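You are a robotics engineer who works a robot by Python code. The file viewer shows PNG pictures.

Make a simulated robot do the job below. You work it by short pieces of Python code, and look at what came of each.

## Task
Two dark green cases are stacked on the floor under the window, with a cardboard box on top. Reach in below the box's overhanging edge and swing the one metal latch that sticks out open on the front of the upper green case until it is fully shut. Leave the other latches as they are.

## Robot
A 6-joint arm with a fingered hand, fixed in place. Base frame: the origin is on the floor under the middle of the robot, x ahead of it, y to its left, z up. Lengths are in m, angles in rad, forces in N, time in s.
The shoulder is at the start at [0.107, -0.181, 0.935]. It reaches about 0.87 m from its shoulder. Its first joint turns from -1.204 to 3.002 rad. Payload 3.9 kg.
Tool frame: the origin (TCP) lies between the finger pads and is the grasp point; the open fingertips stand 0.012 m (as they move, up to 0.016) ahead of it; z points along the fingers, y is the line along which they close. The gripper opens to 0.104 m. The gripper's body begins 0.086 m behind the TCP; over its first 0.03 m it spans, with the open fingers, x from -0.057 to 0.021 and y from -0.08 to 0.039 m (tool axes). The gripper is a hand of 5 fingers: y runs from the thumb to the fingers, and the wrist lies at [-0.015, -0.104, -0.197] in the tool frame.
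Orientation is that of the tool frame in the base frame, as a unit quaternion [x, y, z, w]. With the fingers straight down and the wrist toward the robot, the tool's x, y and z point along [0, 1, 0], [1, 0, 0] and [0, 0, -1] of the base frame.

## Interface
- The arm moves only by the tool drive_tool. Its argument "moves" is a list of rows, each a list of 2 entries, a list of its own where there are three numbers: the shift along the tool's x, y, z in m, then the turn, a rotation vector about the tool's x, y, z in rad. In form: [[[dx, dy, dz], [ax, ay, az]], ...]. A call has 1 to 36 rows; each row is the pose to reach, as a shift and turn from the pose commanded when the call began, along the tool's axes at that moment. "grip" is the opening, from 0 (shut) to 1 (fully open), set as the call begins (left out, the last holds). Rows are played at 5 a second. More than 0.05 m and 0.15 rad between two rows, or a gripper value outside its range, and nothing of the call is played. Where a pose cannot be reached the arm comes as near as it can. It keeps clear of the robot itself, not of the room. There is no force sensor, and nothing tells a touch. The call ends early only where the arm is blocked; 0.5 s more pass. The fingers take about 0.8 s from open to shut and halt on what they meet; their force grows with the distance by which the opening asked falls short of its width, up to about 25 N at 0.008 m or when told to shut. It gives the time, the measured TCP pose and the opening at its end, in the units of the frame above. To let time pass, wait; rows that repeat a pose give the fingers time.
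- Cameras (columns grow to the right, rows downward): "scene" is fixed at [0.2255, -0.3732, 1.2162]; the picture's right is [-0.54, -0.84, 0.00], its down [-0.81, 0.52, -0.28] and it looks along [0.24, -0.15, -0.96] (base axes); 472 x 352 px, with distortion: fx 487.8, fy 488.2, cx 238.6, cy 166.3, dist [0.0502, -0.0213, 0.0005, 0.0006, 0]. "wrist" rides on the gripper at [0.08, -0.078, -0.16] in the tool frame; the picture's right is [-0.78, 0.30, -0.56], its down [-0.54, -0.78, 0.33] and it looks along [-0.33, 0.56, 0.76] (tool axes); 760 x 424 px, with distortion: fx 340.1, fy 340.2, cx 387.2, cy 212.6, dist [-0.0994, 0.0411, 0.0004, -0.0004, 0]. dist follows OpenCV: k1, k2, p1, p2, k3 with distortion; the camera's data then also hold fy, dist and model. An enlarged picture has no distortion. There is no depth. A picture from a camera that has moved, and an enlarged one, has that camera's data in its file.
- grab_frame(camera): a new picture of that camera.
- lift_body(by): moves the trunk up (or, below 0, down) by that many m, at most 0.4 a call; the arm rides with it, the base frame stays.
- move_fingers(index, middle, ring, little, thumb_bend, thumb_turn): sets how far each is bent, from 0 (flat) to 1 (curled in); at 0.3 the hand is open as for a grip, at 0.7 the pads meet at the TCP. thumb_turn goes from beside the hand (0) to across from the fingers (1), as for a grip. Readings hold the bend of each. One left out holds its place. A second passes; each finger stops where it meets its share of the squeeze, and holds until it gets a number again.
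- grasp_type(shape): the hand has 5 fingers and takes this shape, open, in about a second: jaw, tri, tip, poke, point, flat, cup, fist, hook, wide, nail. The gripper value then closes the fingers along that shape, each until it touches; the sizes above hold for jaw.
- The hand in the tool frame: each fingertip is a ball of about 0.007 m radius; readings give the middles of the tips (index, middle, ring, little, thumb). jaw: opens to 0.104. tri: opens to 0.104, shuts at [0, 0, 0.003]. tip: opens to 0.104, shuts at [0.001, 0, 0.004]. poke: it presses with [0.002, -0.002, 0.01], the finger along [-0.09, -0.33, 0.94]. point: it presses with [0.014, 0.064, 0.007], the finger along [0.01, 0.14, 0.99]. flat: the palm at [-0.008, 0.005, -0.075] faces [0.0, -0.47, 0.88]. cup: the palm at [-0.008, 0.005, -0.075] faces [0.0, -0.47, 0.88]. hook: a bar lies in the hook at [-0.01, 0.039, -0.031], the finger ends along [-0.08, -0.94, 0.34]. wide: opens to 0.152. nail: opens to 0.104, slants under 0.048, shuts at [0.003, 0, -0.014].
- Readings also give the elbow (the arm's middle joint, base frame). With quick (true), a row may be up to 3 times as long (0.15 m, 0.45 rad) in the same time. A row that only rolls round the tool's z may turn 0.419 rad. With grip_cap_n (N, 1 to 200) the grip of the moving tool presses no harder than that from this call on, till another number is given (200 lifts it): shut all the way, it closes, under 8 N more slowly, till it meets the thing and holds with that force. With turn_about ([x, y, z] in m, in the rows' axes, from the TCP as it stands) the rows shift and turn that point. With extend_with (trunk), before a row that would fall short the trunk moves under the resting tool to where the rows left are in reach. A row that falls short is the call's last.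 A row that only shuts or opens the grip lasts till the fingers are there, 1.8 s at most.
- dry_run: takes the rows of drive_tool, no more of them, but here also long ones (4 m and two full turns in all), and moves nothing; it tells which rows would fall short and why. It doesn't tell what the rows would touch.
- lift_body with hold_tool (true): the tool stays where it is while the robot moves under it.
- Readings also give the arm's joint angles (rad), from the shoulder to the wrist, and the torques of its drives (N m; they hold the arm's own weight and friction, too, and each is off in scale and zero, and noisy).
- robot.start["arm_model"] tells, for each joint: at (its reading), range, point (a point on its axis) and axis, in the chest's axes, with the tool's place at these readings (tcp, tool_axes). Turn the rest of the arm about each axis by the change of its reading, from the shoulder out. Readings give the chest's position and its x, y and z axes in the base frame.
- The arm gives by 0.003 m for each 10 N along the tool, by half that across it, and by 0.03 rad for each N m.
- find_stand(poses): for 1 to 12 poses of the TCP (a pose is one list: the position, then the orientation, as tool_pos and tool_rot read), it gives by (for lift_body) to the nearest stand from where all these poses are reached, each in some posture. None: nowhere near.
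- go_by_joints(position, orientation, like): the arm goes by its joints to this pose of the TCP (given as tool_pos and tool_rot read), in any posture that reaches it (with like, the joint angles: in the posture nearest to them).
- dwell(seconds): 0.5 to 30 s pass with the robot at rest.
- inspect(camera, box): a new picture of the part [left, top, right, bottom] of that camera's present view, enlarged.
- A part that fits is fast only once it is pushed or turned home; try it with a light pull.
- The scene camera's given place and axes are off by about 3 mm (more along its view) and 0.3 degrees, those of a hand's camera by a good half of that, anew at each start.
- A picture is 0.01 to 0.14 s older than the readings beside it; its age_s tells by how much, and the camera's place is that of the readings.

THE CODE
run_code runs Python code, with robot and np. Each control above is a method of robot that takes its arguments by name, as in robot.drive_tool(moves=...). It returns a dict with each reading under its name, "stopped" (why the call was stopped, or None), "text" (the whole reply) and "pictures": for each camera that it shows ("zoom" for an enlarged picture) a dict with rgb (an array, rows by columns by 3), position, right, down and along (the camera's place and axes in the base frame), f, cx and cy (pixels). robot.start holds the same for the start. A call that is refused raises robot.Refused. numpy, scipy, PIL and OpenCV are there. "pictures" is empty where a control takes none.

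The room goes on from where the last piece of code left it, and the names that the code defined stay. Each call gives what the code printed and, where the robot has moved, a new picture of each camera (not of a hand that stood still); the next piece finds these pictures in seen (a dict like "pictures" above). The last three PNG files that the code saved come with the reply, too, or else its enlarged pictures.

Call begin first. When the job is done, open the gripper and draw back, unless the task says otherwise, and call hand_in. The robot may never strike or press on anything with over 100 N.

Request:
begin()

```text
The code runs in /workdir/runs/start0.
time_s: 0.0
tool_pos: [0.5644, -0.2301, 0.625]
tool_rot: [0.707, 0.707, 0.0, -0.001]
width: 0.1036
shape: jaw
bend: [0.3, 0.3, 0.3, 0.3, 0.3, 0.97]
fingertips: [[0.0059, 0.0581, 0.0024], [-0.0109, 0.0589, 0.0033], [-0.028, 0.0586, 0.0001], [-0.0427, 0.0568, -0.0192], [-0.0001, -0.0586, 0.0026]]
joint angles: [-0.506, 2.55, 0.0, 2.11, 0.04, -0.513, 2.513]
joint torques: [14.91, 6.97, -1.08, -2.18, -0.14, -0.51, 0.08]
elbow: [0.3404, -0.3678, 1.0853]
trunk travel left (down, up): [-0.073, 0.385]
chest position: [0.0737, -0.0032, 0.9492]
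chest axes: [[0.9263, 0.0013, -0.3767], [-0.0002, 1.0, 0.0029], [0.3767, -0.0026, 0.9263]]
at 0 s; pictures: scene, wrist
```

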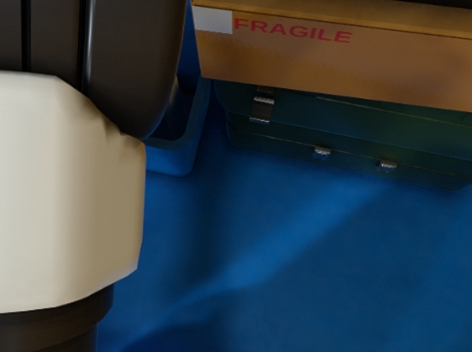

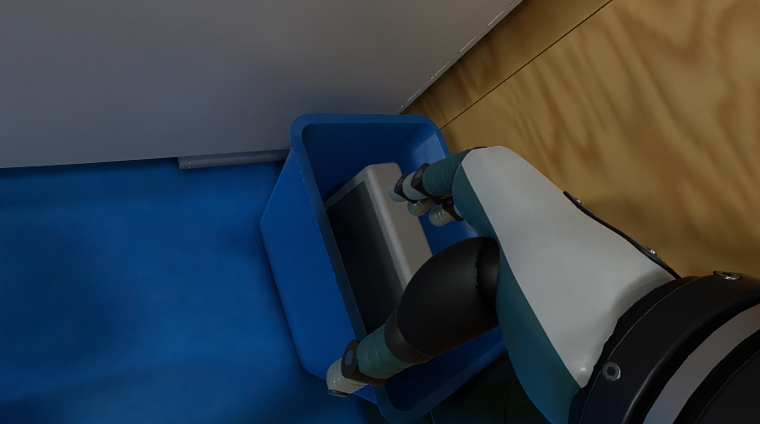

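```python
import pprint
s=robot.start
for k,v in s.items():
    if k=='pictures':
        for c,p in v.items():
            print(c,{kk:vv for kk,vv in p.items() if kk!='rgb'})
    else:
        print(k, v)
r=robot.inspect(camera='scene',box=[190,40,472,240])
print(r['text'])
print({kk:vv for kk,vv in r['pictures']['zoom'].items() if kk!='rgb'})
r=robot.inspect(camera='scene',box=[220,70,310,140])
```

```text
stopped None
text time_s: 0.0
tool_pos: [0.5644, -0.2301, 0.625]
tool_rot: [0.707, 0.707, 0.0, -0.001]
width: 0.1036
shape: jaw
bend: [0.3, 0.3, 0.3, 0.3, 0.3, 0.97]
fingertips: [[0.0059, 0.0581, 0.0024], [-0.0109, 0.0589, 0.0033], [-0.028, 0.0586, 0.0001], [-0.0427, 0.0568, -0.0192], [-0.0001, -0.0586, 0.0026]]
joint angles: [-0.506, 2.55, 0.0, 2.11, 0.04, -0.513, 2.513]
joint torques: [14.91, 6.97, -1.08, -2.18, -0.14, -0.51, 0.08]
elbow: [0.3404, -0.3678, 1.0853]
trunk travel left (down, up): [-0.073, 0.385]
chest position: [0.0737, -0.0032, 0.9492]
chest axes: [[0.9263, 0.0013, -0.3767], [-0.0002, 1.0, 0.0029], [0.3767, -0.0026, 0.9263]]
time_s 0.0
tool_pos [0.5644, -0.2301, 0.625]
tool_rot [0.707, 0.707, 0.0, -0.001]
width 0.1036
shape jaw
bend [0.3, 0.3, 0.3, 0.3, 0.3, 0.97]
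fingertips [[0.0059, 0.0581, 0.0024], [-0.0109, 0.0589, 0.0033], [-0.028, 0.0586, 0.0001], [-0.0427, 0.0568, -0.0192], [-0.0001, -0.0586, 0.0026]]
joint angles [-0.506, 2.55, 0.0, 2.11, 0.04, -0.513, 2.513]
joint torques [14.91, 6.97, -1.08, -2.18, -0.14, -0.51, 0.08]
elbow [0.3404, -0.3678, 1.0853]
trunk travel left (down, up) [-0.073, 0.385]
chest position [0.0737, -0.0032, 0.9492]
chest axes [[0.9263, 0.0013, -0.3767], [-0.0002, 1.0, 0.0029], [0.3767, -0.0026, 0.9263]]
scene {'position': array([ 0.2255, -0.3732,  1.2162]), 'right': array([-0.5384, -0.8427,  0.    ]), 'down': array([-0.8083,  0.5164, -0.2828]), 'along': array([ 0.2383, -0.1522, -0.9592]), 'f': 487.8, 'cx': 238.6, 'cy': 166.3, 'fy': 488.2, 'dist': array([ 0.0502, -0.0213,  0.0005,  0.0006,  0.    ]), 'model': 'radial', 'age_s': 0.023}
wrist {'position': array([ 0.4862, -0.1507,  0.7852]), 'right': array([ 0.2968, -0.7775,  0.5545]), 'down': array([-0.7765, -0.5344, -0.3337]), 'along': array([ 0.5557, -0.3316, -0.7624]), 'f': 340.1, 'cx': 387.2, 'cy': 212.6, 'fy': 340.2, 'dist': array([-0.0994,  0.0411,  0.0004, -0.0004,  0.    ]), 'model': 'radial', 'age_s': 0.016}
arm_model {'at': [-0.50632, 2.54923, 0.0, 2.11045, 0.04032, -0.5126, 2.51293], 'range': [[-1.15192, 2.96706], [-0.40143, 2.56563], [0.0, 0.0], [0.03491, 2.51327], [-2.86234, 2.86234], [-2.00713, 2.00713], [-3.00197, 3.00197]], 'point': [[0.0362, -0.1089, 0.0004], [0.0361, -0.1786, 0.0006], [0.0757, -0.2339, 0.0729], [0.1944, -0.3629, 0.2272], [0.2711, -0.3497, 0.1621], [0.4023, -0.2411, 0.0308], [0.4496, -0.2413, 0.0027]], 'axis': [[-0.0011, -1.0, 0.0027], [-0.8763, 0.0022, 0.4818], [0.0, 0.0, 0.0], [0.2699, 0.8306, 0.487], [0.5467, 0.2842, -0.7876], [0.3016, 0.8107, 0.5018], [0.8596, -0.0034, -0.511]], 'slides': [False, False, False, False,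 False, False, False], 'tcp': [0.5738, -0.2269, -0.1122], 'tool_axes': [[0.0013, 1.0, -0.0046], [0.9254, 0.0005, 0.3789], [0.3789, -0.0047, -0.9254]]}
1.69 times; it has an f, cx and cy of its own
{'position': array([ 0.2255, -0.3732,  1.2162]), 'right': array([-0.5384, -0.8427,  0.    ]), 'down': array([-0.8083,  0.5164, -0.2828]), 'along': array([ 0.2383, -0.1522, -0.9592]), 'f': 824.0, 'cx': 82.0, 'cy': 219.5, 'age_s': 0.023}
at 0 s; pictures: 002_zoom.png, 003_zoom.png
```

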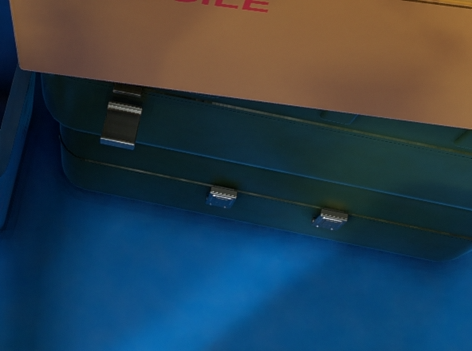

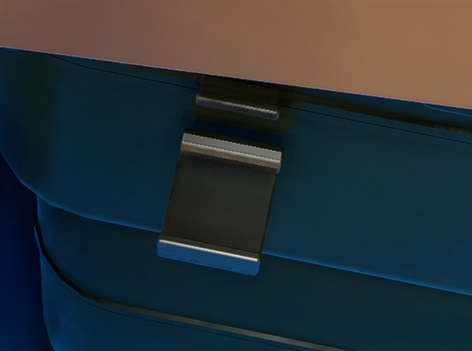

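```python
import cv2
from PIL import Image
from scipy.spatial.transform import Rotation as Rot
np.set_printoptions(precision=4,suppress=True)
def ray(p,u,v):
    if 'dist' in p and p.get('dist') is not None:
        K=np.array([[p['f'],0,p['cx']],[0,p.get('fy',p['f']),p['cy']],[0,0,1]])
        x,y=cv2.undistortPoints(np.array([[[u,v]]],float),K,np.array(p['dist']))[0,0]
    else:
        x=(u-p['cx'])/p['f'];y=(v-p['cy'])/p['f']
    d=np.array(p['along'])+x*np.array(p['right'])+y*np.array(p['down'])
    return np.array(p['position']),d/np.linalg.norm(d)
def atz(p,u,v,z):
    o,d=ray(p,u,v);return o+d*(z-o[2])/d[2]
def proj(p,X):
    X=np.atleast_2d(X)-np.array(p['position'])
    c=np.stack([X@np.array(p['right']),X@np.array(p['down']),X@np.array(p['along'])],1)
    K=np.array([[p['f'],0,p['cx']],[0,p.get('fy',p['f']),p['cy']],[0,0,1]])
    dist=np.array(p['dist']) if p.get('dist') is not None else np.zeros(5)
    return cv2.projectPoints(c,np.zeros(3),np.zeros(3),K,dist)[0][:,0]
def tri(rs):
    A=np.zeros((3,3));b=np.zeros(3)
    for o,d in rs:
        M=np.eye(3)-np.outer(d,d);A+=M;b+=M@o
    X=np.linalg.solve(A,b)
    return X,[np.linalg.norm(np.cross(X-o,d)) for o,d in rs]
def save(p,name,g=0.6,s=2):
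    im=(255*(p['rgb']/255.)**g).astype(np.uint8)
    im=cv2.resize(im,None,fx=s,fy=s,interpolation=cv2.INTER_CUBIC)
    Image.fromarray(im).save(name)
S0=robot.start['pictures']['scene'];W0=robot.start['pictures']['wrist']
for uv in [(232,146),(455,188),(262,122),(262,100),(200,76),(472,112),(190,174)]:
    print(uv,[atz(S0,*uv,z) for z in (0,0.15,0.3,0.45)])
Z0=robot.inspect(camera='scene',box=[220,70,310,140])['pictures']['zoom']
save(Z0,'a.png')
Z1=robot.inspect(camera='scene',box=[150,0,472,240])['pictures']['zoom']
save(Z1,'b.png')
save(W0,'c.png',s=1.5)
```

```text
(232, 146) [array([ 0.5839, -0.5815,  0.    ]), array([ 0.5397, -0.5558,  0.15  ]), array([ 0.4955, -0.5301,  0.3   ]), array([ 0.4513, -0.5044,  0.45  ])]
(455, 188) [array([ 0.1833, -0.9987,  0.    ]), array([ 0.1885, -0.9216,  0.15  ]), array([ 0.1937, -0.8444,  0.3   ]), array([ 0.1989, -0.7673,  0.45  ])]
(262, 122) [array([ 0.5978, -0.6851,  0.    ]), array([ 0.5519, -0.6467,  0.15  ]), array([ 0.506 , -0.6082,  0.3   ]), array([ 0.4601, -0.5697,  0.45  ])]
(262, 100) [array([ 0.651 , -0.7201,  0.    ]), array([ 0.5985, -0.6773,  0.15  ]), array([ 0.5461, -0.6345,  0.3   ]), array([ 0.4936, -0.5917,  0.45  ])]
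(200, 76) [array([ 0.8023, -0.6159,  0.    ]), array([ 0.7311, -0.5859,  0.15  ]), array([ 0.66 , -0.556,  0.3  ]), array([ 0.5889, -0.5261,  0.45  ])]
(472, 112) [array([ 0.3206, -1.1696,  0.    ]), array([ 0.3089, -1.0714,  0.15  ]), array([ 0.2972, -0.9732,  0.3   ]), array([ 0.2854, -0.8749,  0.45  ])]
(190, 174) [array([ 0.5778, -0.4491,  0.    ]), array([ 0.5344, -0.4397,  0.15  ]), array([ 0.4909, -0.4304,  0.3   ]), array([ 0.4475, -0.421 ,  0.45  ])]
at 0 s; pictures: a.png, b.png, c.png
```

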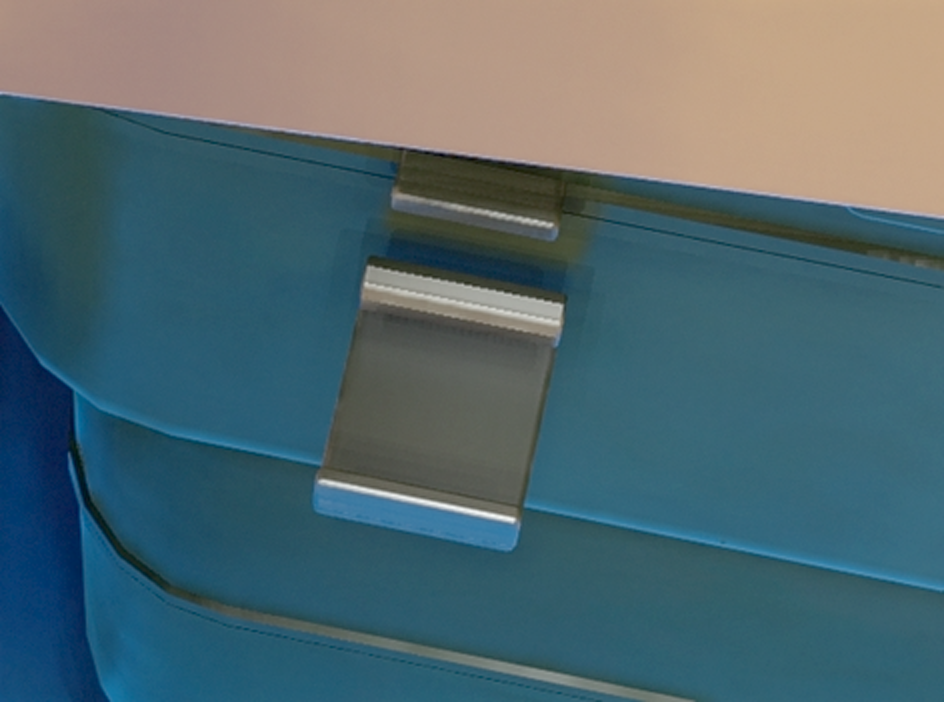

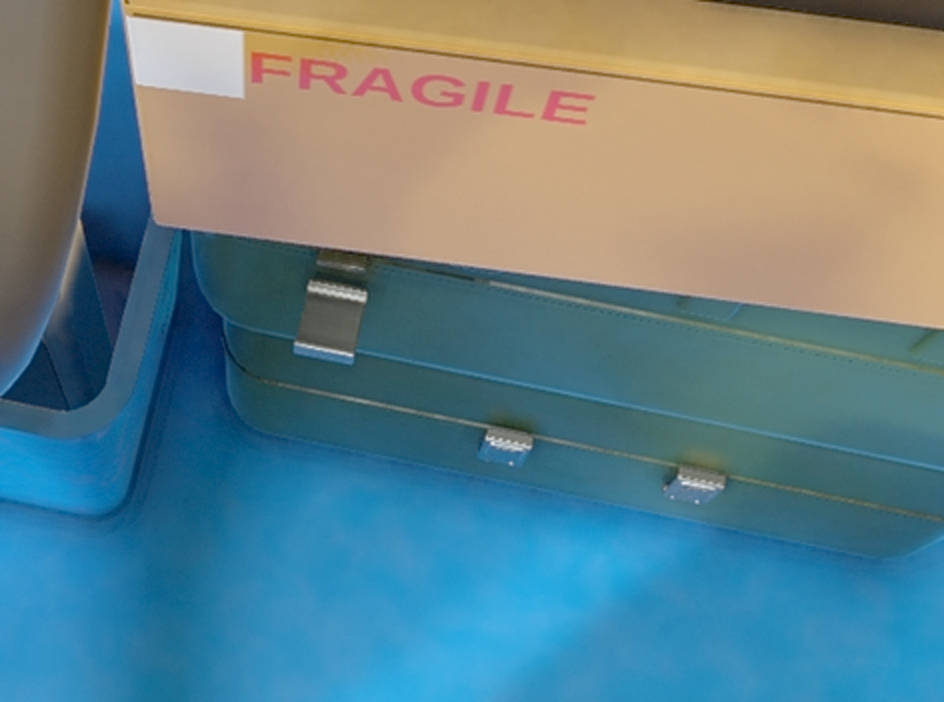

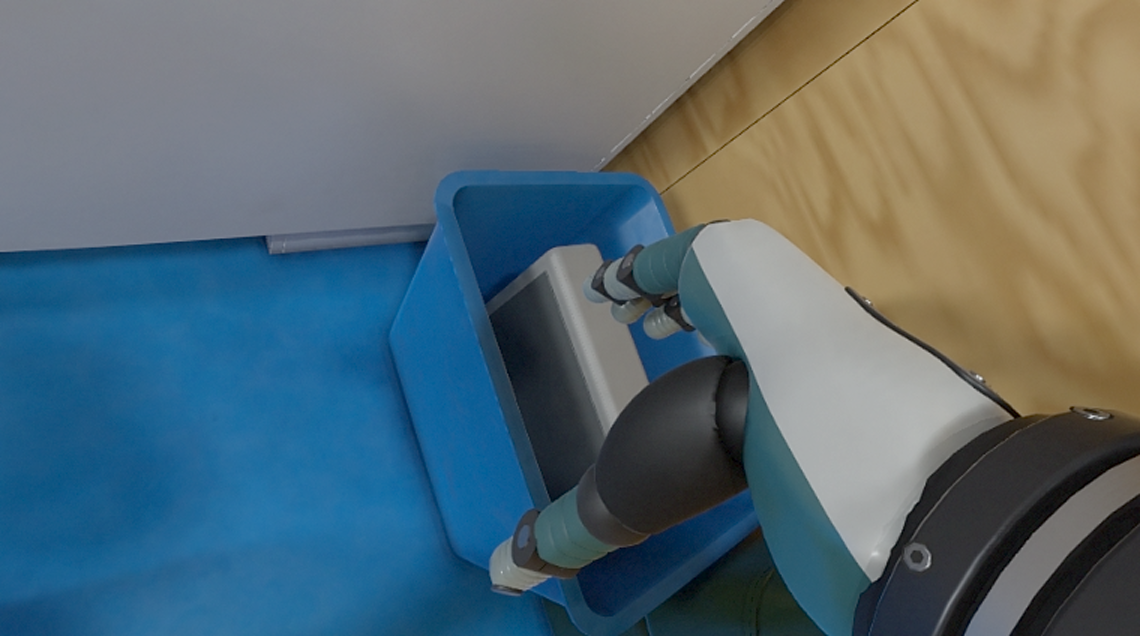

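```python
cur={'p':np.array(robot.start['tool_pos']),'R':Rot.from_quat(robot.start['tool_rot'])}
last=robot.start
def rows_to(wps,step=0.03,astep=0.1):
    p0,R0=cur['p'],cur['R'];rows=[];pa,Ra=p0,R0
    for pb,Rb in wps:
        pb=np.array(pb,float)
        rv=(Ra.inv()*Rb).as_rotvec()
        n=max(1,int(np.ceil(max(np.linalg.norm(pb-pa)/step,np.linalg.norm(rv)/astep))))
        for i in range(1,n+1):
            p=pa+(pb-pa)*i/n;R=Ra*Rot.from_rotvec(rv*i/n)
            rows.append([R0.inv().apply(p-p0).tolist(),(R0.inv()*R).as_rotvec().tolist()])
        pa,Ra=pb,Rb
    return rows
def show(r):
    print({k:r[k] for k in ['stopped','time_s','tool_pos','tool_rot','joint angles','joint torques','elbow','trunk travel left (down, up)'] if k in r})
def go(wps,step=0.03,astep=0.1,**kw):
    global last
    rows=rows_to(wps,step,astep)
    r=robot.drive_tool(moves=rows,**kw);last=r
    pm=np.array(r['tool_pos']);Rm=Rot.from_quat(r['tool_rot'])
    pb,Rb=np.array(wps[-1][0],float),wps[-1][1]
    e=pm-pb;ea=(Rb.inv()*Rm).magnitude()
    show(r);print('err',e,round(ea,4))
    if r['stopped'] or np.linalg.norm(e)>0.01:
        print(r['text']);cur['p'],cur['R']=pm,Rm
    else: cur['p'],cur['R']=pb,Rb
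    return r
def dry(wps):
    r=robot.dry_run(moves=rows_to(wps,0.05,0.15));print(r['text']);return r
Rdown=Rot.from_matrix(np.array([[0,1,0],[1,0,0],[0,0,-1.]]).T)
Rz=lambda a:Rot.from_rotvec([0,0,np.radians(a)])
dry([([0.36,-0.40,0.6],Rz(-35)*Rdown)])
```

```text
would fall short: row 5, 6 (row 5: joint 3 at its end (1 is at the shoulder); short by 0.041 m and 0.105 rad; the last pose is in reach with the trunk moved by 0.1 m; with extend_with the robot looks for a place from which the rows are in reach)
fingertips at the last pose, as now bent (base frame): [[0.41, -0.428, 0.599], [0.402, -0.443, 0.598], [0.392, -0.457, 0.602], [0.381, -0.468, 0.621], [0.311, -0.366, 0.599]]
at 0 s; pictures: scene, wrist
```

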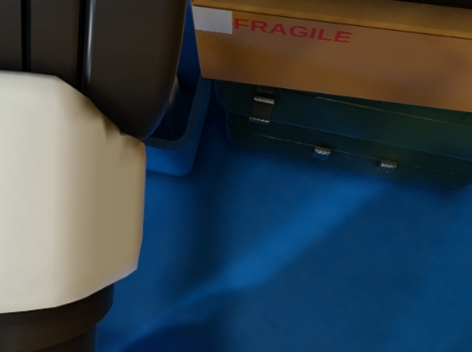

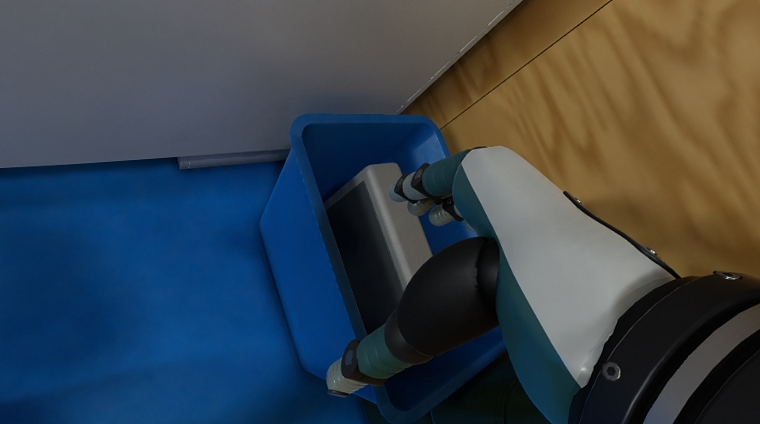

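```python
from scipy.optimize import least_squares
am=robot.start['arm_model']
Q0=np.array(am['at']);PT=np.array(am['point']);AX=np.array(am['axis']);RG=np.array(am['range'])
def fk(q,rd=None):
    rd=rd or last
    C=np.array(rd['chest axes']).T;cp=np.array(rd['chest position'])
    R=np.eye(3);t=np.zeros(3);pts=[]
    for i in range(7):
        pts.append(cp+C@(R@PT[i]+t))
        if i==2: continue
        Ri=Rot.from_rotvec(AX[i]/np.linalg.norm(AX[i])*(q[i]-Q0[i])).as_matrix()
        t=R@(PT[i]-Ri@PT[i])+t;R=R@Ri
    p=cp+C@(R@np.array(am['tcp'])+t)
    return p,Rot.from_matrix(C@R@np.array(am['tool_axes']).T),np.array(pts)
idx=[0,1,3,4,5,6]
def ik(p,R,q0=None,rd=None):
    q0=np.array(q0 if q0 is not None else last['joint angles'],float)
    def f(x):
        q=np.zeros(7);q[idx]=x
        pp,RR,_=fk(q,rd)
        return np.r_[pp-p,0.2*(R.inv()*RR).as_rotvec()]
    x0=np.clip(q0[idx],RG[idx,0]+1e-3,RG[idx,1]-1e-3)
    s=least_squares(f,x0,bounds=(RG[idx,0],RG[idx,1]))
    q=np.zeros(7);q[idx]=s.x
    return q,np.linalg.norm(s.fun)
print(fk(Q0)[0],fk(Q0)[1].as_quat(),fk(Q0)[2])
Rx=lambda a:Rot.from_rotvec([np.radians(a),0,0])
Ry=lambda a:Rot.from_rotvec([0,np.radians(a),0])
for p,R in [([0.38,-0.40,0.52],Rz(-35)*Rdown),([0.40,-0.40,0.55],Rz(-35)*Rdown),([0.36,-0.42,0.45],Rz(-35)*Rdown),([0.36,-0.42,0.35],Rz(-35)*Rdown),([0.5,-0.6,0.3],Rz(-44)*Rdown),([0.5,-0.6,0.3],Rz(-44)*Rdown*Rx(-30))]:
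    q,e=ik(np.array(p),R);print(p,q,round(e,4),fk(q)[2][[3,5]])
dry([([0.40,-0.40,0.53],Rz(-35)*Rdown)])
```

```text
[ 0.563  -0.2291  0.6285] [0.7069 0.7074 0.0002 0.0015] [[ 0.1074 -0.1121  0.9356]
 [ 0.1074 -0.1818  0.9356]
 [ 0.1713 -0.2372  0.9875]
 [ 0.3394 -0.3664  1.0854]
 [ 0.386  -0.353   0.9962]
 [ 0.458  -0.2439  0.8255]
 [ 0.4912 -0.2439  0.7816]]
[0.38, -0.4, 0.52] [-0.5538  1.2855  0.      2.2606 -0.0276 -1.0505  1.7993] 0.0 [[ 0.0502 -0.4993  0.8563]
 [ 0.2857 -0.3524  0.7173]]
[0.4, -0.4, 0.55] [-0.3768  1.1919  0.      2.3122  0.099  -1.1841  1.5939] 0.0052 [[ 0.0449 -0.4892  0.8263]
 [ 0.3092 -0.3464  0.7448]]
[0.36, -0.42, 0.45] [-1.0335  1.8352  0.      2.0007 -0.335  -0.9175  2.688 ] 0.0 [[ 0.1975 -0.5011  0.9194]
 [ 0.2657 -0.3724  0.6472]]
[0.36, -0.42, 0.35] [-1.1519  2.0424  0.      1.7978 -0.3204 -0.6797  2.9343] 0.0625 [[ 0.2588 -0.4765  0.9112]
 [ 0.2953 -0.3982  0.6148]]
[0.5, -0.6, 0.3] [-1.1519  2.1554  0.      1.3384 -0.0677 -0.3307  3.002 ] 0.1325 [[ 0.291  -0.4576  0.9123]
 [ 0.405  -0.5027  0.6274]]
[0.5, -0.6, 0.3] [-1.1519  2.1394  0.      1.4473 -0.1196 -0.6794  3.002 ] 0.1617 [[ 0.2866 -0.4605  0.9122]
 [ 0.381  -0.4778  0.6175]]
every row is in reach
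fingertips at the last pose, as now bent (base frame): [[0.451, -0.428, 0.529], [0.442, -0.443, 0.528], [0.432, -0.457, 0.532], [0.422, -0.468, 0.551], [0.351, -0.366, 0.529]]
at 0 s; pictures: scene, wrist
```

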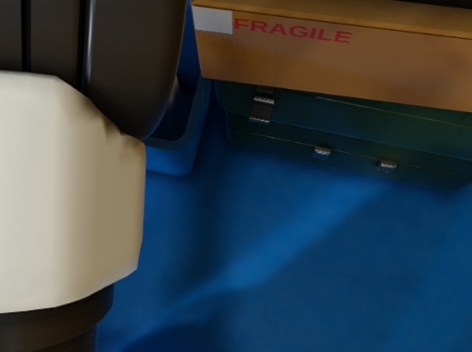

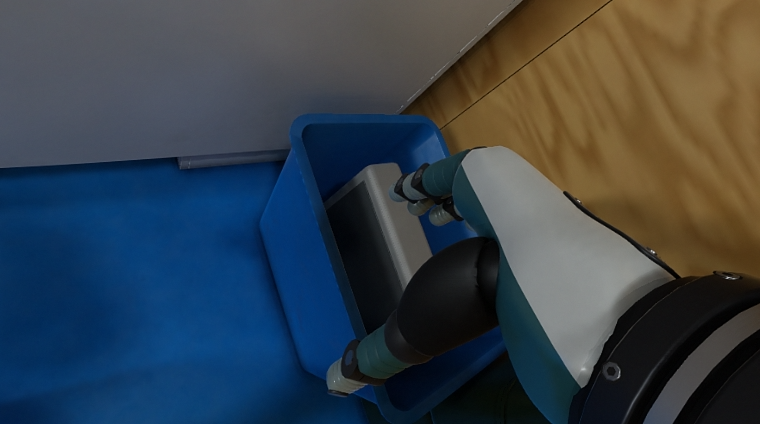

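```python
r=go([([0.40,-0.40,0.53],Rz(-35)*Rdown)])
```

```text
{'stopped': None, 'time_s': 2.5, 'tool_pos': [0.4021, -0.3985, 0.5296], 'tool_rot': [0.887, 0.461, 0.0, -0.001], 'joint angles': [-0.555, 1.429, 0.0, 2.262, 0.026, -1.052, 1.908], 'joint torques': [4.45, 13.14, -1.13, 1.61, -1.14, -0.27, 0.16], 'elbow': [0.0887, -0.5114, 0.8831], 'trunk travel left (down, up)': [-0.073, 0.385]}
err [ 0.0021  0.0015 -0.0004] 0.0024
at 2 s; pictures: scene, wrist
```

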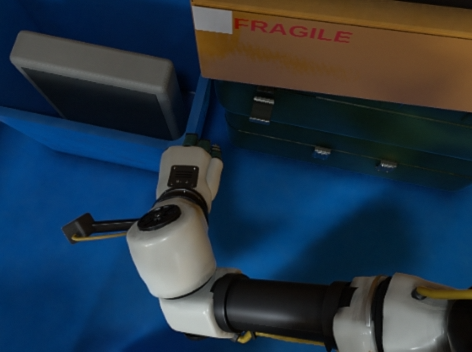

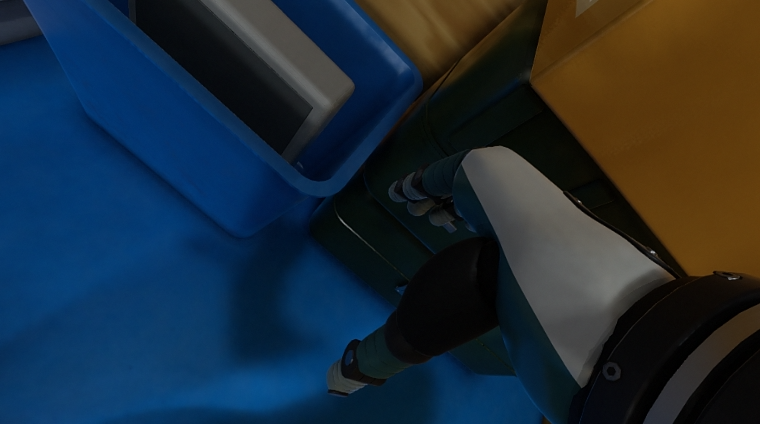

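```python
r=robot.grasp_type(shape='fist');print(r['text'])
dry([([0.37,-0.44,0.52],Rz(-60)*Rdown)])
```

```text
time_s: 4.0
tool_pos: [0.4019, -0.3984, 0.53]
tool_rot: [0.888, 0.46, 0.001, 0.0]
width: 0.0
shape: fist
bend: [0.99, 0.98, 0.96, 0.95, 0.88, 0.65]
fingertips: [[0.0065, -0.0046, -0.0572], [-0.0092, -0.0075, -0.0547], [-0.0251, -0.0111, -0.0575], [-0.0375, -0.011, -0.0596], [0.0213, 0.0208, -0.019]]
joint angles: [-0.553, 1.428, 0.0, 2.264, 0.026, -1.054, 1.906]
joint torques: [4.15, 12.24, -1.09, 1.36, -1.14, -0.17, 0.09]
elbow: [0.084, -0.5103, 0.8819]
trunk travel left (down, up): [-0.073, 0.385]
chest position: [0.071, -0.0044, 0.9491]
chest axes: [[0.9269, 0.0014, -0.3753], [0.0, 1.0, 0.0038], [0.3753, -0.0035, 0.9269]]
every row is in reach
fingertips at the last pose, as now bent (base frame): [[0.372, -0.433, 0.578], [0.358, -0.438, 0.575], [0.342, -0.443, 0.578], [0.332, -0.449, 0.581], [0.398, -0.448, 0.54]]
at 4 s; pictures: scene, wrist
```

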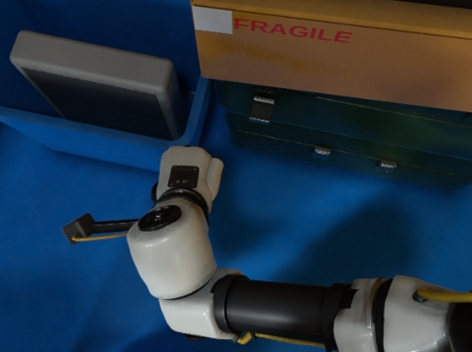

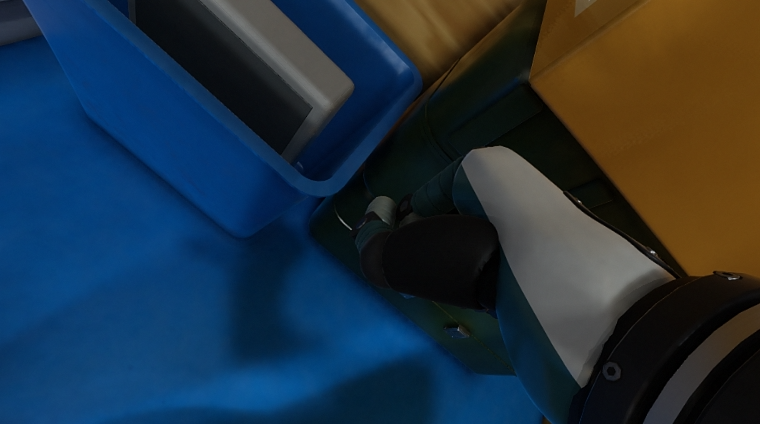

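```python
r=go([([0.37,-0.44,0.52],Rz(-62)*Rdown)])
W1=robot.grab_frame(camera='wrist')['pictures']['wrist']
save(W1,'a.png',g=0.5,s=1.5)
```

```text
{'stopped': None, 'time_s': 5.7, 'tool_pos': [0.3715, -0.4406, 0.5189], 'tool_rot': [0.97, 0.244, 0.0, 0.0], 'joint angles': [-0.632, 1.545, 0.0, 2.257, 0.173, -1.267, 2.36], 'joint torques': [5.11, 9.87, -1.18, 1.26, -1.01, -0.48, 0.04], 'elbow': [0.115, -0.5139, 0.9042], 'trunk travel left (down, up)': [-0.073, 0.385]}
err [ 0.0015 -0.0006 -0.0011] 0.0042
at 6 s; pictures: scene, wrist, a.png
```

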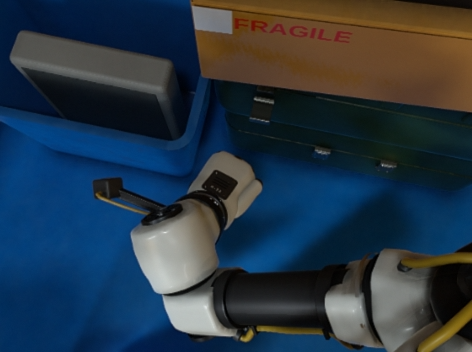

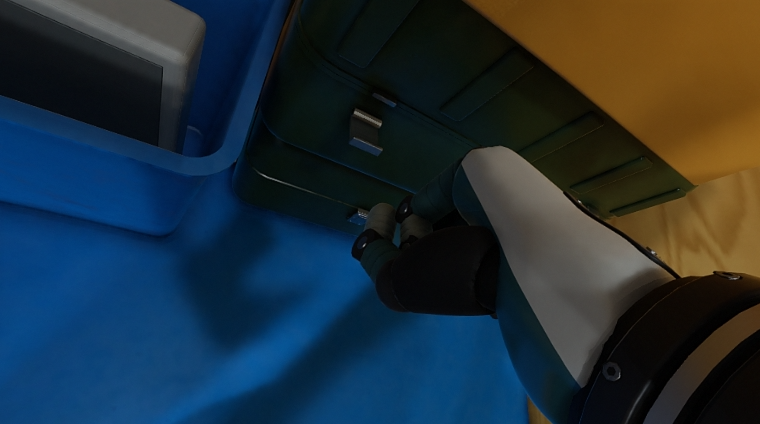

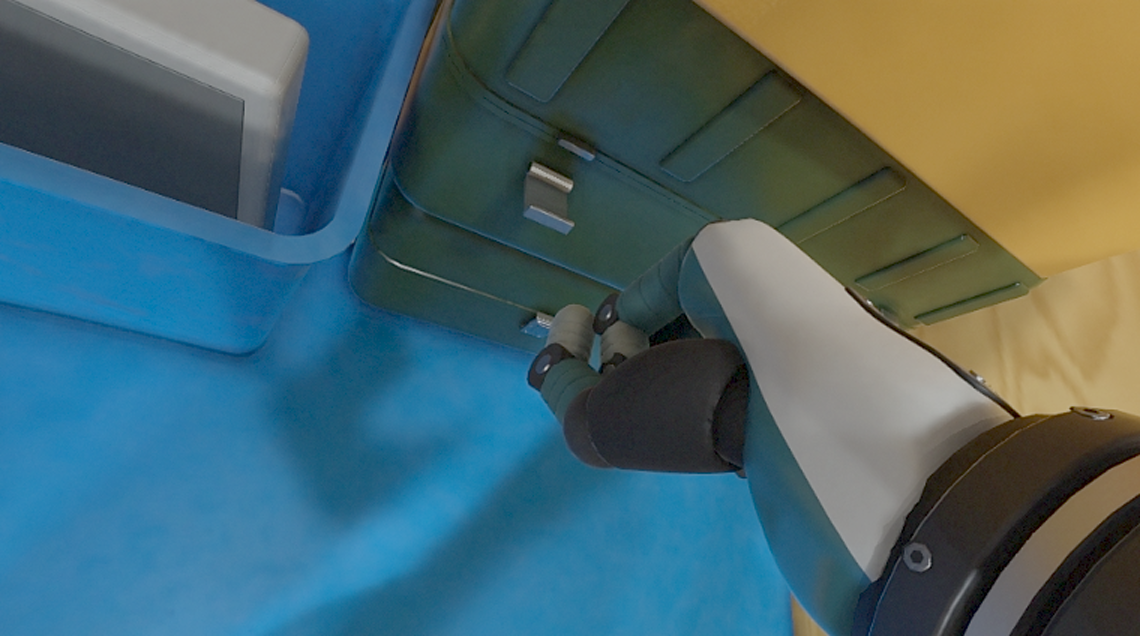

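```python
Zw1=robot.inspect(camera='wrist',box=[305,80,440,170])['pictures']['zoom']
print(Zw1['rgb'].shape)
save(Zw1,'a.png',g=0.5,s=2)
Zs1=robot.inspect(camera='scene',box=[220,70,310,140])['pictures']['zoom']
save(Zs1,'b.png',g=0.5,s=2)
S1=robot.grab_frame(camera='scene')['pictures']['scene']
print(S1['position'],S0['position'])
```

```text
(422, 760, 3)
[ 0.2255 -0.3732  1.2162] [ 0.2255 -0.3732  1.2162]
at 6 s; pictures: a.png, b.png
```

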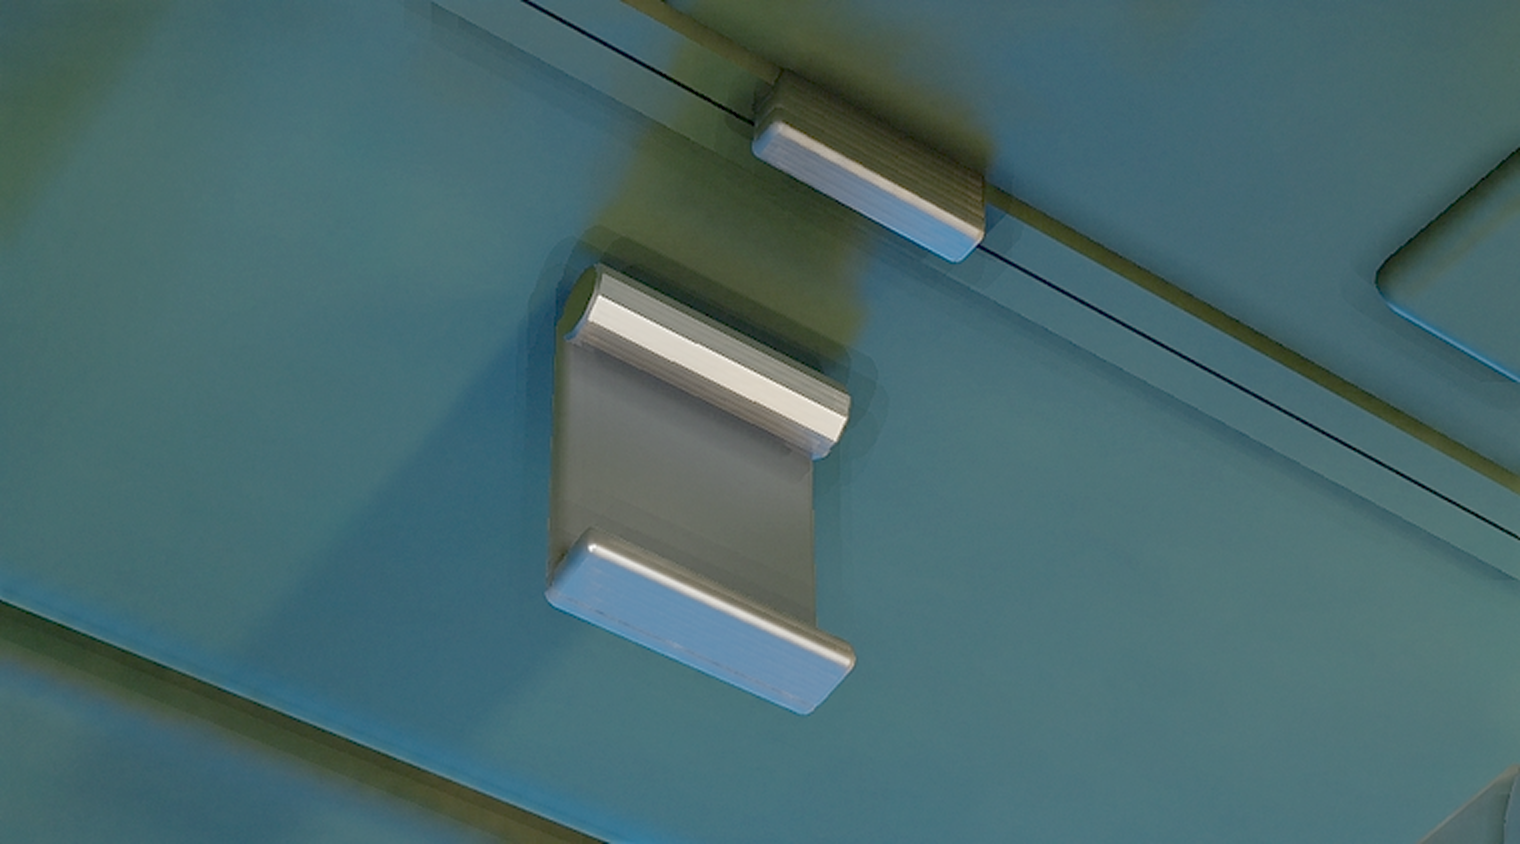

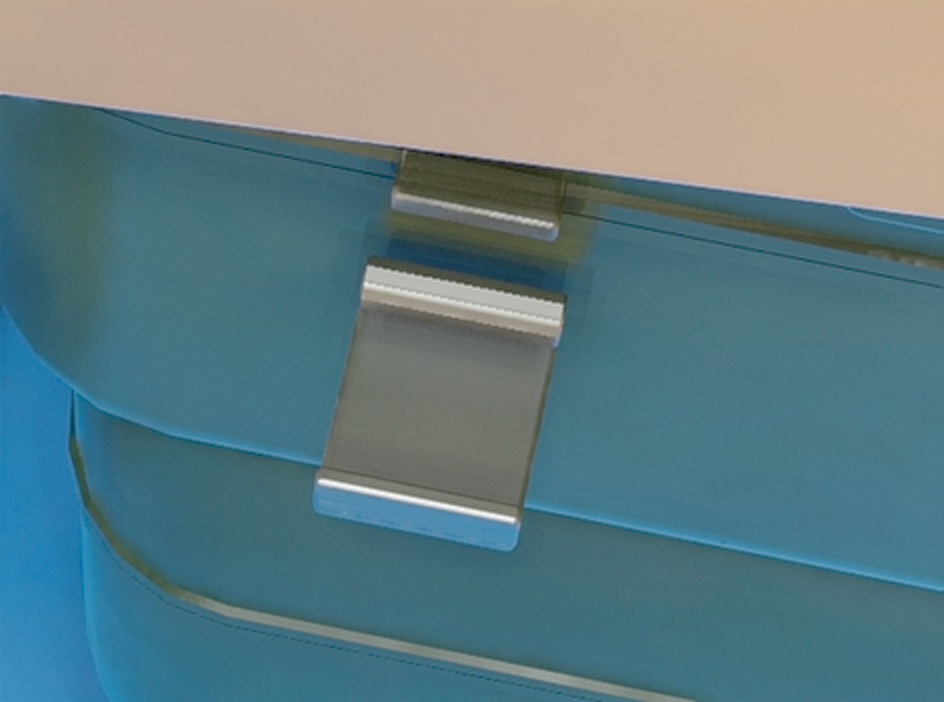

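```python
pairs={'lip_top_L':((590,545),(319,481)),'lip_top_R':((853,661),(520,520)),'lip_bot_L':((548,598),(315,510)),'lip_bot_R':((806,713),(514,550)),
'hinge_L':((581,303),(366,283)),'hinge_R':((832,420),(560,318)),'keep_top_L':((775,124),(394,193)),'keep_top_R':((982,235),(557,226)),'keep_bot_L':((755,152),(392,209)),'keep_bot_R':((960,262),(555,240)),'keep_back_L':((782,70),(402,150))}
P={}
for k,(a,b) in pairs.items():
    X,e=tri([ray(Zw1,a[0]/2,a[1]/2),ray(Zs1,b[0]/2,b[1]/2)]);P[k]=X;print(k,X,np.array(e))
for k in ['lip_top','lip_bot','hinge','keep_top']:
    d=P[k+'_R']-P[k+'_L'];print(k,d,np.linalg.norm(d),np.degrees(np.arctan2(d[1],d[0])))
print(Zw1['position'])
# box corner
print('box corner',tri([ray(S0,201,77),ray(seen['wrist'],0,0)]) if 0 else '')
```

```text
lip_top_L [ 0.4773 -0.5585  0.438 ] [0.0037 0.0037]
lip_top_R [ 0.4539 -0.5837  0.4366] [0.0032 0.0032]
lip_bot_L [ 0.476  -0.557   0.4296] [0.0036 0.0036]
lip_bot_R [ 0.4526 -0.5822  0.4274] [0.0032 0.0032]
hinge_L [ 0.5076 -0.589   0.4256] [0.0042 0.0042]
hinge_R [ 0.4837 -0.6134  0.4262] [0.0041 0.0041]
keep_top_L [ 0.5057 -0.5923  0.4614] [0.0044 0.0044]
keep_top_R [ 0.4863 -0.6118  0.4612] [0.004 0.004]
keep_bot_L [ 0.5049 -0.5914  0.4577] [0.0043 0.0043]
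keep_bot_R [ 0.4858 -0.6114  0.4569] [0.0041 0.0041]
keep_back_L [ 0.5113 -0.5978  0.4616] [0.0046 0.0046]
lip_top [-0.0234 -0.0251 -0.0014] 0.03438176431630459 -133.00243280477116
lip_bot [-0.0235 -0.0252 -0.0022] 0.034462772016926234 -132.98790705024447
hinge [-0.0238 -0.0245  0.0006] 0.034159292809792144 -134.28459396690792
keep_top [-0.0193 -0.0195 -0.0002] 0.027484496106616265 -134.6971310217589
[ 0.4062 -0.3361  0.6791]
box corner
at 6 s; pictures: none, as the robot has not moved
```

```python
def plane(p,a,b):
    o,d1=ray(p,*a);_,d2=ray(p,*b);n=np.cross(d1,d2);n/=np.linalg.norm(n);return n,n@o
def hit(r,pl):
    o,d=r;n,c=pl;return o+d*(c-n@o)/(n@d)
pl=plane(W1,(463,0),(696,186))
for uv in [(201,77),(330,93),(471,111)]:
    print(hit(ray(S0,*uv),pl))
pl2=plane(S0,(201,77),(471,111))
print('right corner',hit(ray(W1,697,186),pl2))
nin=np.array([np.cos(np.radians(-44)),np.sin(np.radians(-44)),0]);tl=np.array([-nin[1],nin[0],0]);up=np.array([0,0,1.])
H=(P['hinge_L']+P['hinge_R'])/2
def loc(X):return np.array([(X-H)@nin,(X-H)@tl,X[2]-H[2]])
for k in P: print(k,loc(P[k]))
for uv in [(201,77),(330,93),(471,111)]:
    print(loc(hit(ray(S0,*uv),pl)))
print('tcp',loc(cur['p']),'shoulder',loc(np.array([0.107,-0.181,0.935])))
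```

```text
[ 0.5154 -0.4964  0.6006]
[ 0.3993 -0.6332  0.6002]
[ 0.2755 -0.7761  0.6007]
right corner [ 0.2119 -0.8496  0.6016]
lip_top_L [-0.0428  0.0179  0.0121]
lip_top_R [-0.0422 -0.0164  0.0107]
lip_bot_L [-0.0448  0.0182  0.0036]
lip_bot_R [-0.0442 -0.0162  0.0015]
hinge_L [ 0.0001  0.0171 -0.0003]
hinge_R [-0.0001 -0.0171  0.0003]
keep_top_L [0.001  0.0134 0.0355]
keep_top_R [ 0.0007 -0.0141  0.0353]
keep_bot_L [-0.0001  0.0134  0.0317]
keep_bot_R [ 0.0001 -0.0142  0.031 ]
keep_back_L [0.0088 0.0133 0.0357]
[-0.0586  0.0891  0.1747]
[-0.0471 -0.0899  0.1743]
[-0.0369 -0.2787  0.1748]
tcp [-0.2024  0.0287  0.0941] shoulder [-0.5715  0.0323  0.5091]
at 6 s; pictures: none, as the robot has not moved
```

```python
def glob(a,b,c):return H+a*nin+b*tl+c*up
r=go([(glob(-0.24,0.02,0.06),Rz(-55)*Rdown)])
r=robot.move_fingers(index=0.0);print(r['text'])
r=robot.dwell(seconds=0.6);print(r['bend'],r['fingertips']);last=r
W2=robot.grab_frame(camera='wrist')['pictures']['wrist']
save(W2,'a.png',g=0.5,s=1.5)
print(proj(W2,H))
```

```text
{'stopped': None, 'time_s': 7.3, 'tool_pos': [0.3371, -0.4213, 0.4881], 'tool_rot': [0.954, 0.299, -0.001, -0.001], 'joint angles': [-0.867, 1.63, 0.0, 2.239, -0.049, -1.194, 2.536], 'joint torques': [4.22, 7.08, -1.13, 1.14, -0.95, -0.49, 0.11], 'elbow': [0.1346, -0.512, 0.9119], 'trunk travel left (down, up)': [-0.073, 0.385]}
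err [ 0.0002 -0.0012  0.0022] 0.0044
time_s: 8.5
tool_pos: [0.3371, -0.4213, 0.4879]
tool_rot: [0.954, 0.299, -0.001, -0.001]
width: 0.0143
shape: fingers
bend: [0.87, 1.0, 1.0, 1.0, 0.86, 0.84]
fingertips: [[0.0057, -0.0023, -0.0379], [-0.0091, -0.0071, -0.0571], [-0.025, -0.0107, -0.0632], [-0.0367, -0.0096, -0.0671], [0.0205, 0.0172, -0.0191]]
joint angles: [-0.867, 1.63, 0.0, 2.239, -0.049, -1.194, 2.538]
joint torques: [4.38, 6.65, -1.11, 1.05, -0.88, -0.47, 0.09]
elbow: [0.1346, -0.512, 0.9119]
trunk travel left (down, up): [-0.073, 0.385]
chest position: [0.071, -0.0044, 0.9491]
chest axes: [[0.9269, 0.0014, -0.3753], [0.0, 1.0, 0.0038], [0.3753, -0.0035, 0.9269]]
[0.8, 1.0, 1.0, 1.0, 0.86, 0.84] [[0.0073, 0.0073, -0.0284], [-0.0091, -0.0071, -0.0571], [-0.025, -0.0107, -0.0632], [-0.0367, -0.0096, -0.0671], [0.0198, 0.0174, -0.0205]]
[[395.8399  80.3799]]
at 9 s; pictures: scene, wrist, a.png
```

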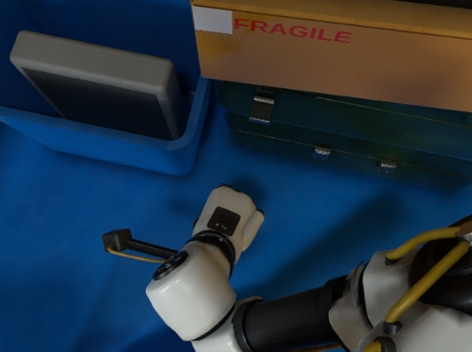

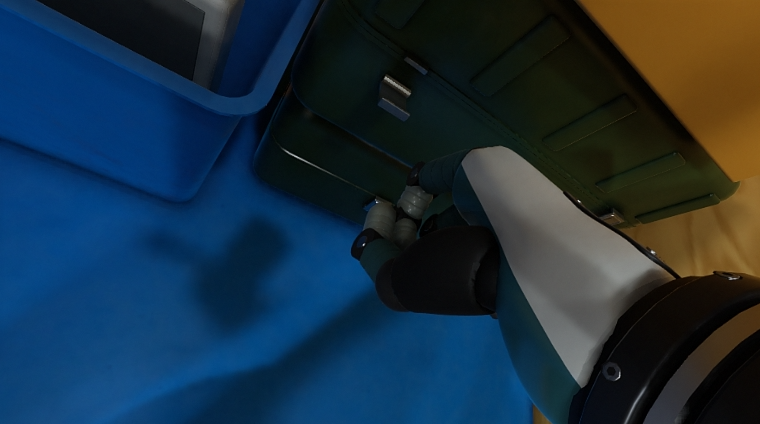

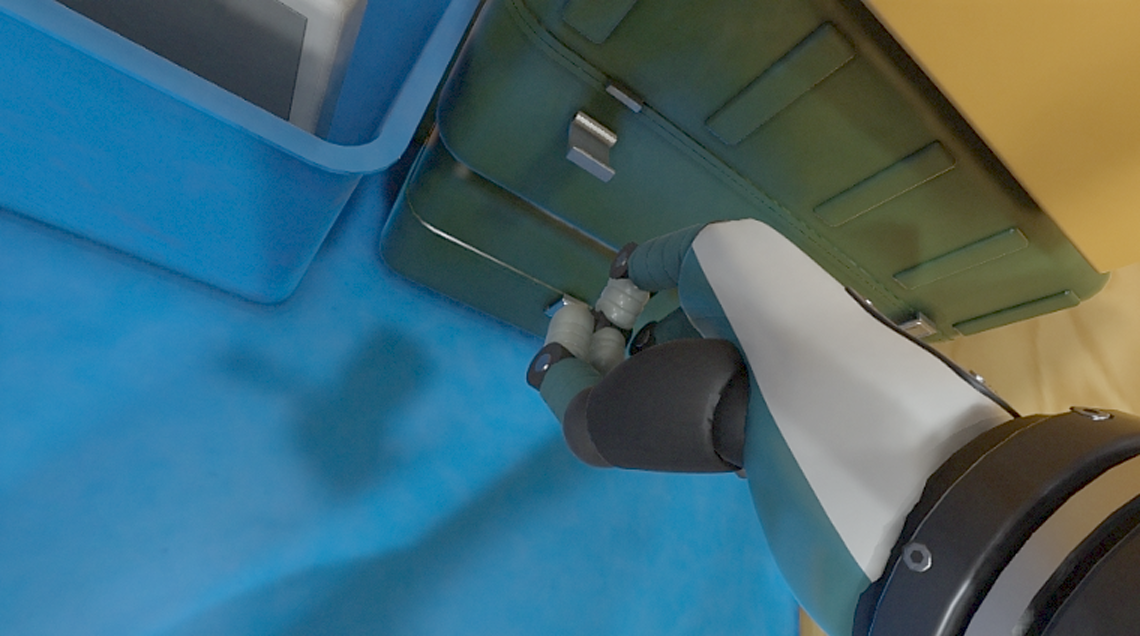

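```python
Zw2=robot.inspect(camera='wrist',box=[335,45,465,130])['pictures']['zoom'];save(Zw2,'a.png',g=0.5,s=2)
Zo2=robot.inspect(camera='wrist',box=[560,185,670,245])['pictures']['zoom'];save(Zo2,'b.png',g=0.5,s=1.5)
r=robot.move_fingers(thumb_bend=0.3,thumb_turn=0.6);print(r['bend'],r['fingertips'])
r=robot.move_fingers(index=0.0);print(r['bend'],r['fingertips'])
r=robot.dwell(seconds=1);print(r['bend'],r['fingertips']);last=r
```

```text
[0.4, 1.0, 1.0, 1.0, 0.33, 0.62] [[0.0083, 0.0528, -0.0121], [-0.0091, -0.0071, -0.0571], [-0.025, -0.0107, -0.0632], [-0.0367, -0.0096, -0.0671], [0.0565, -0.0595, -0.0105]]
[0.2, 1.0, 1.0, 1.0, 0.29, 0.64] [[0.0096, 0.0755, -0.0142], [-0.0091, -0.0071, -0.0571], [-0.025, -0.0107, -0.0632], [-0.0367, -0.0096, -0.0671], [0.0591, -0.0586, -0.0131]]
[0.09, 1.0, 1.0, 1.0, 0.29, 0.64] [[0.0107, 0.088, -0.0192], [-0.0091, -0.0071, -0.0571], [-0.025, -0.0107, -0.0632], [-0.0367, -0.0096, -0.0671], [0.0591, -0.0586, -0.0131]]
at 13 s; pictures: scene, wrist, a.png, b.png
```

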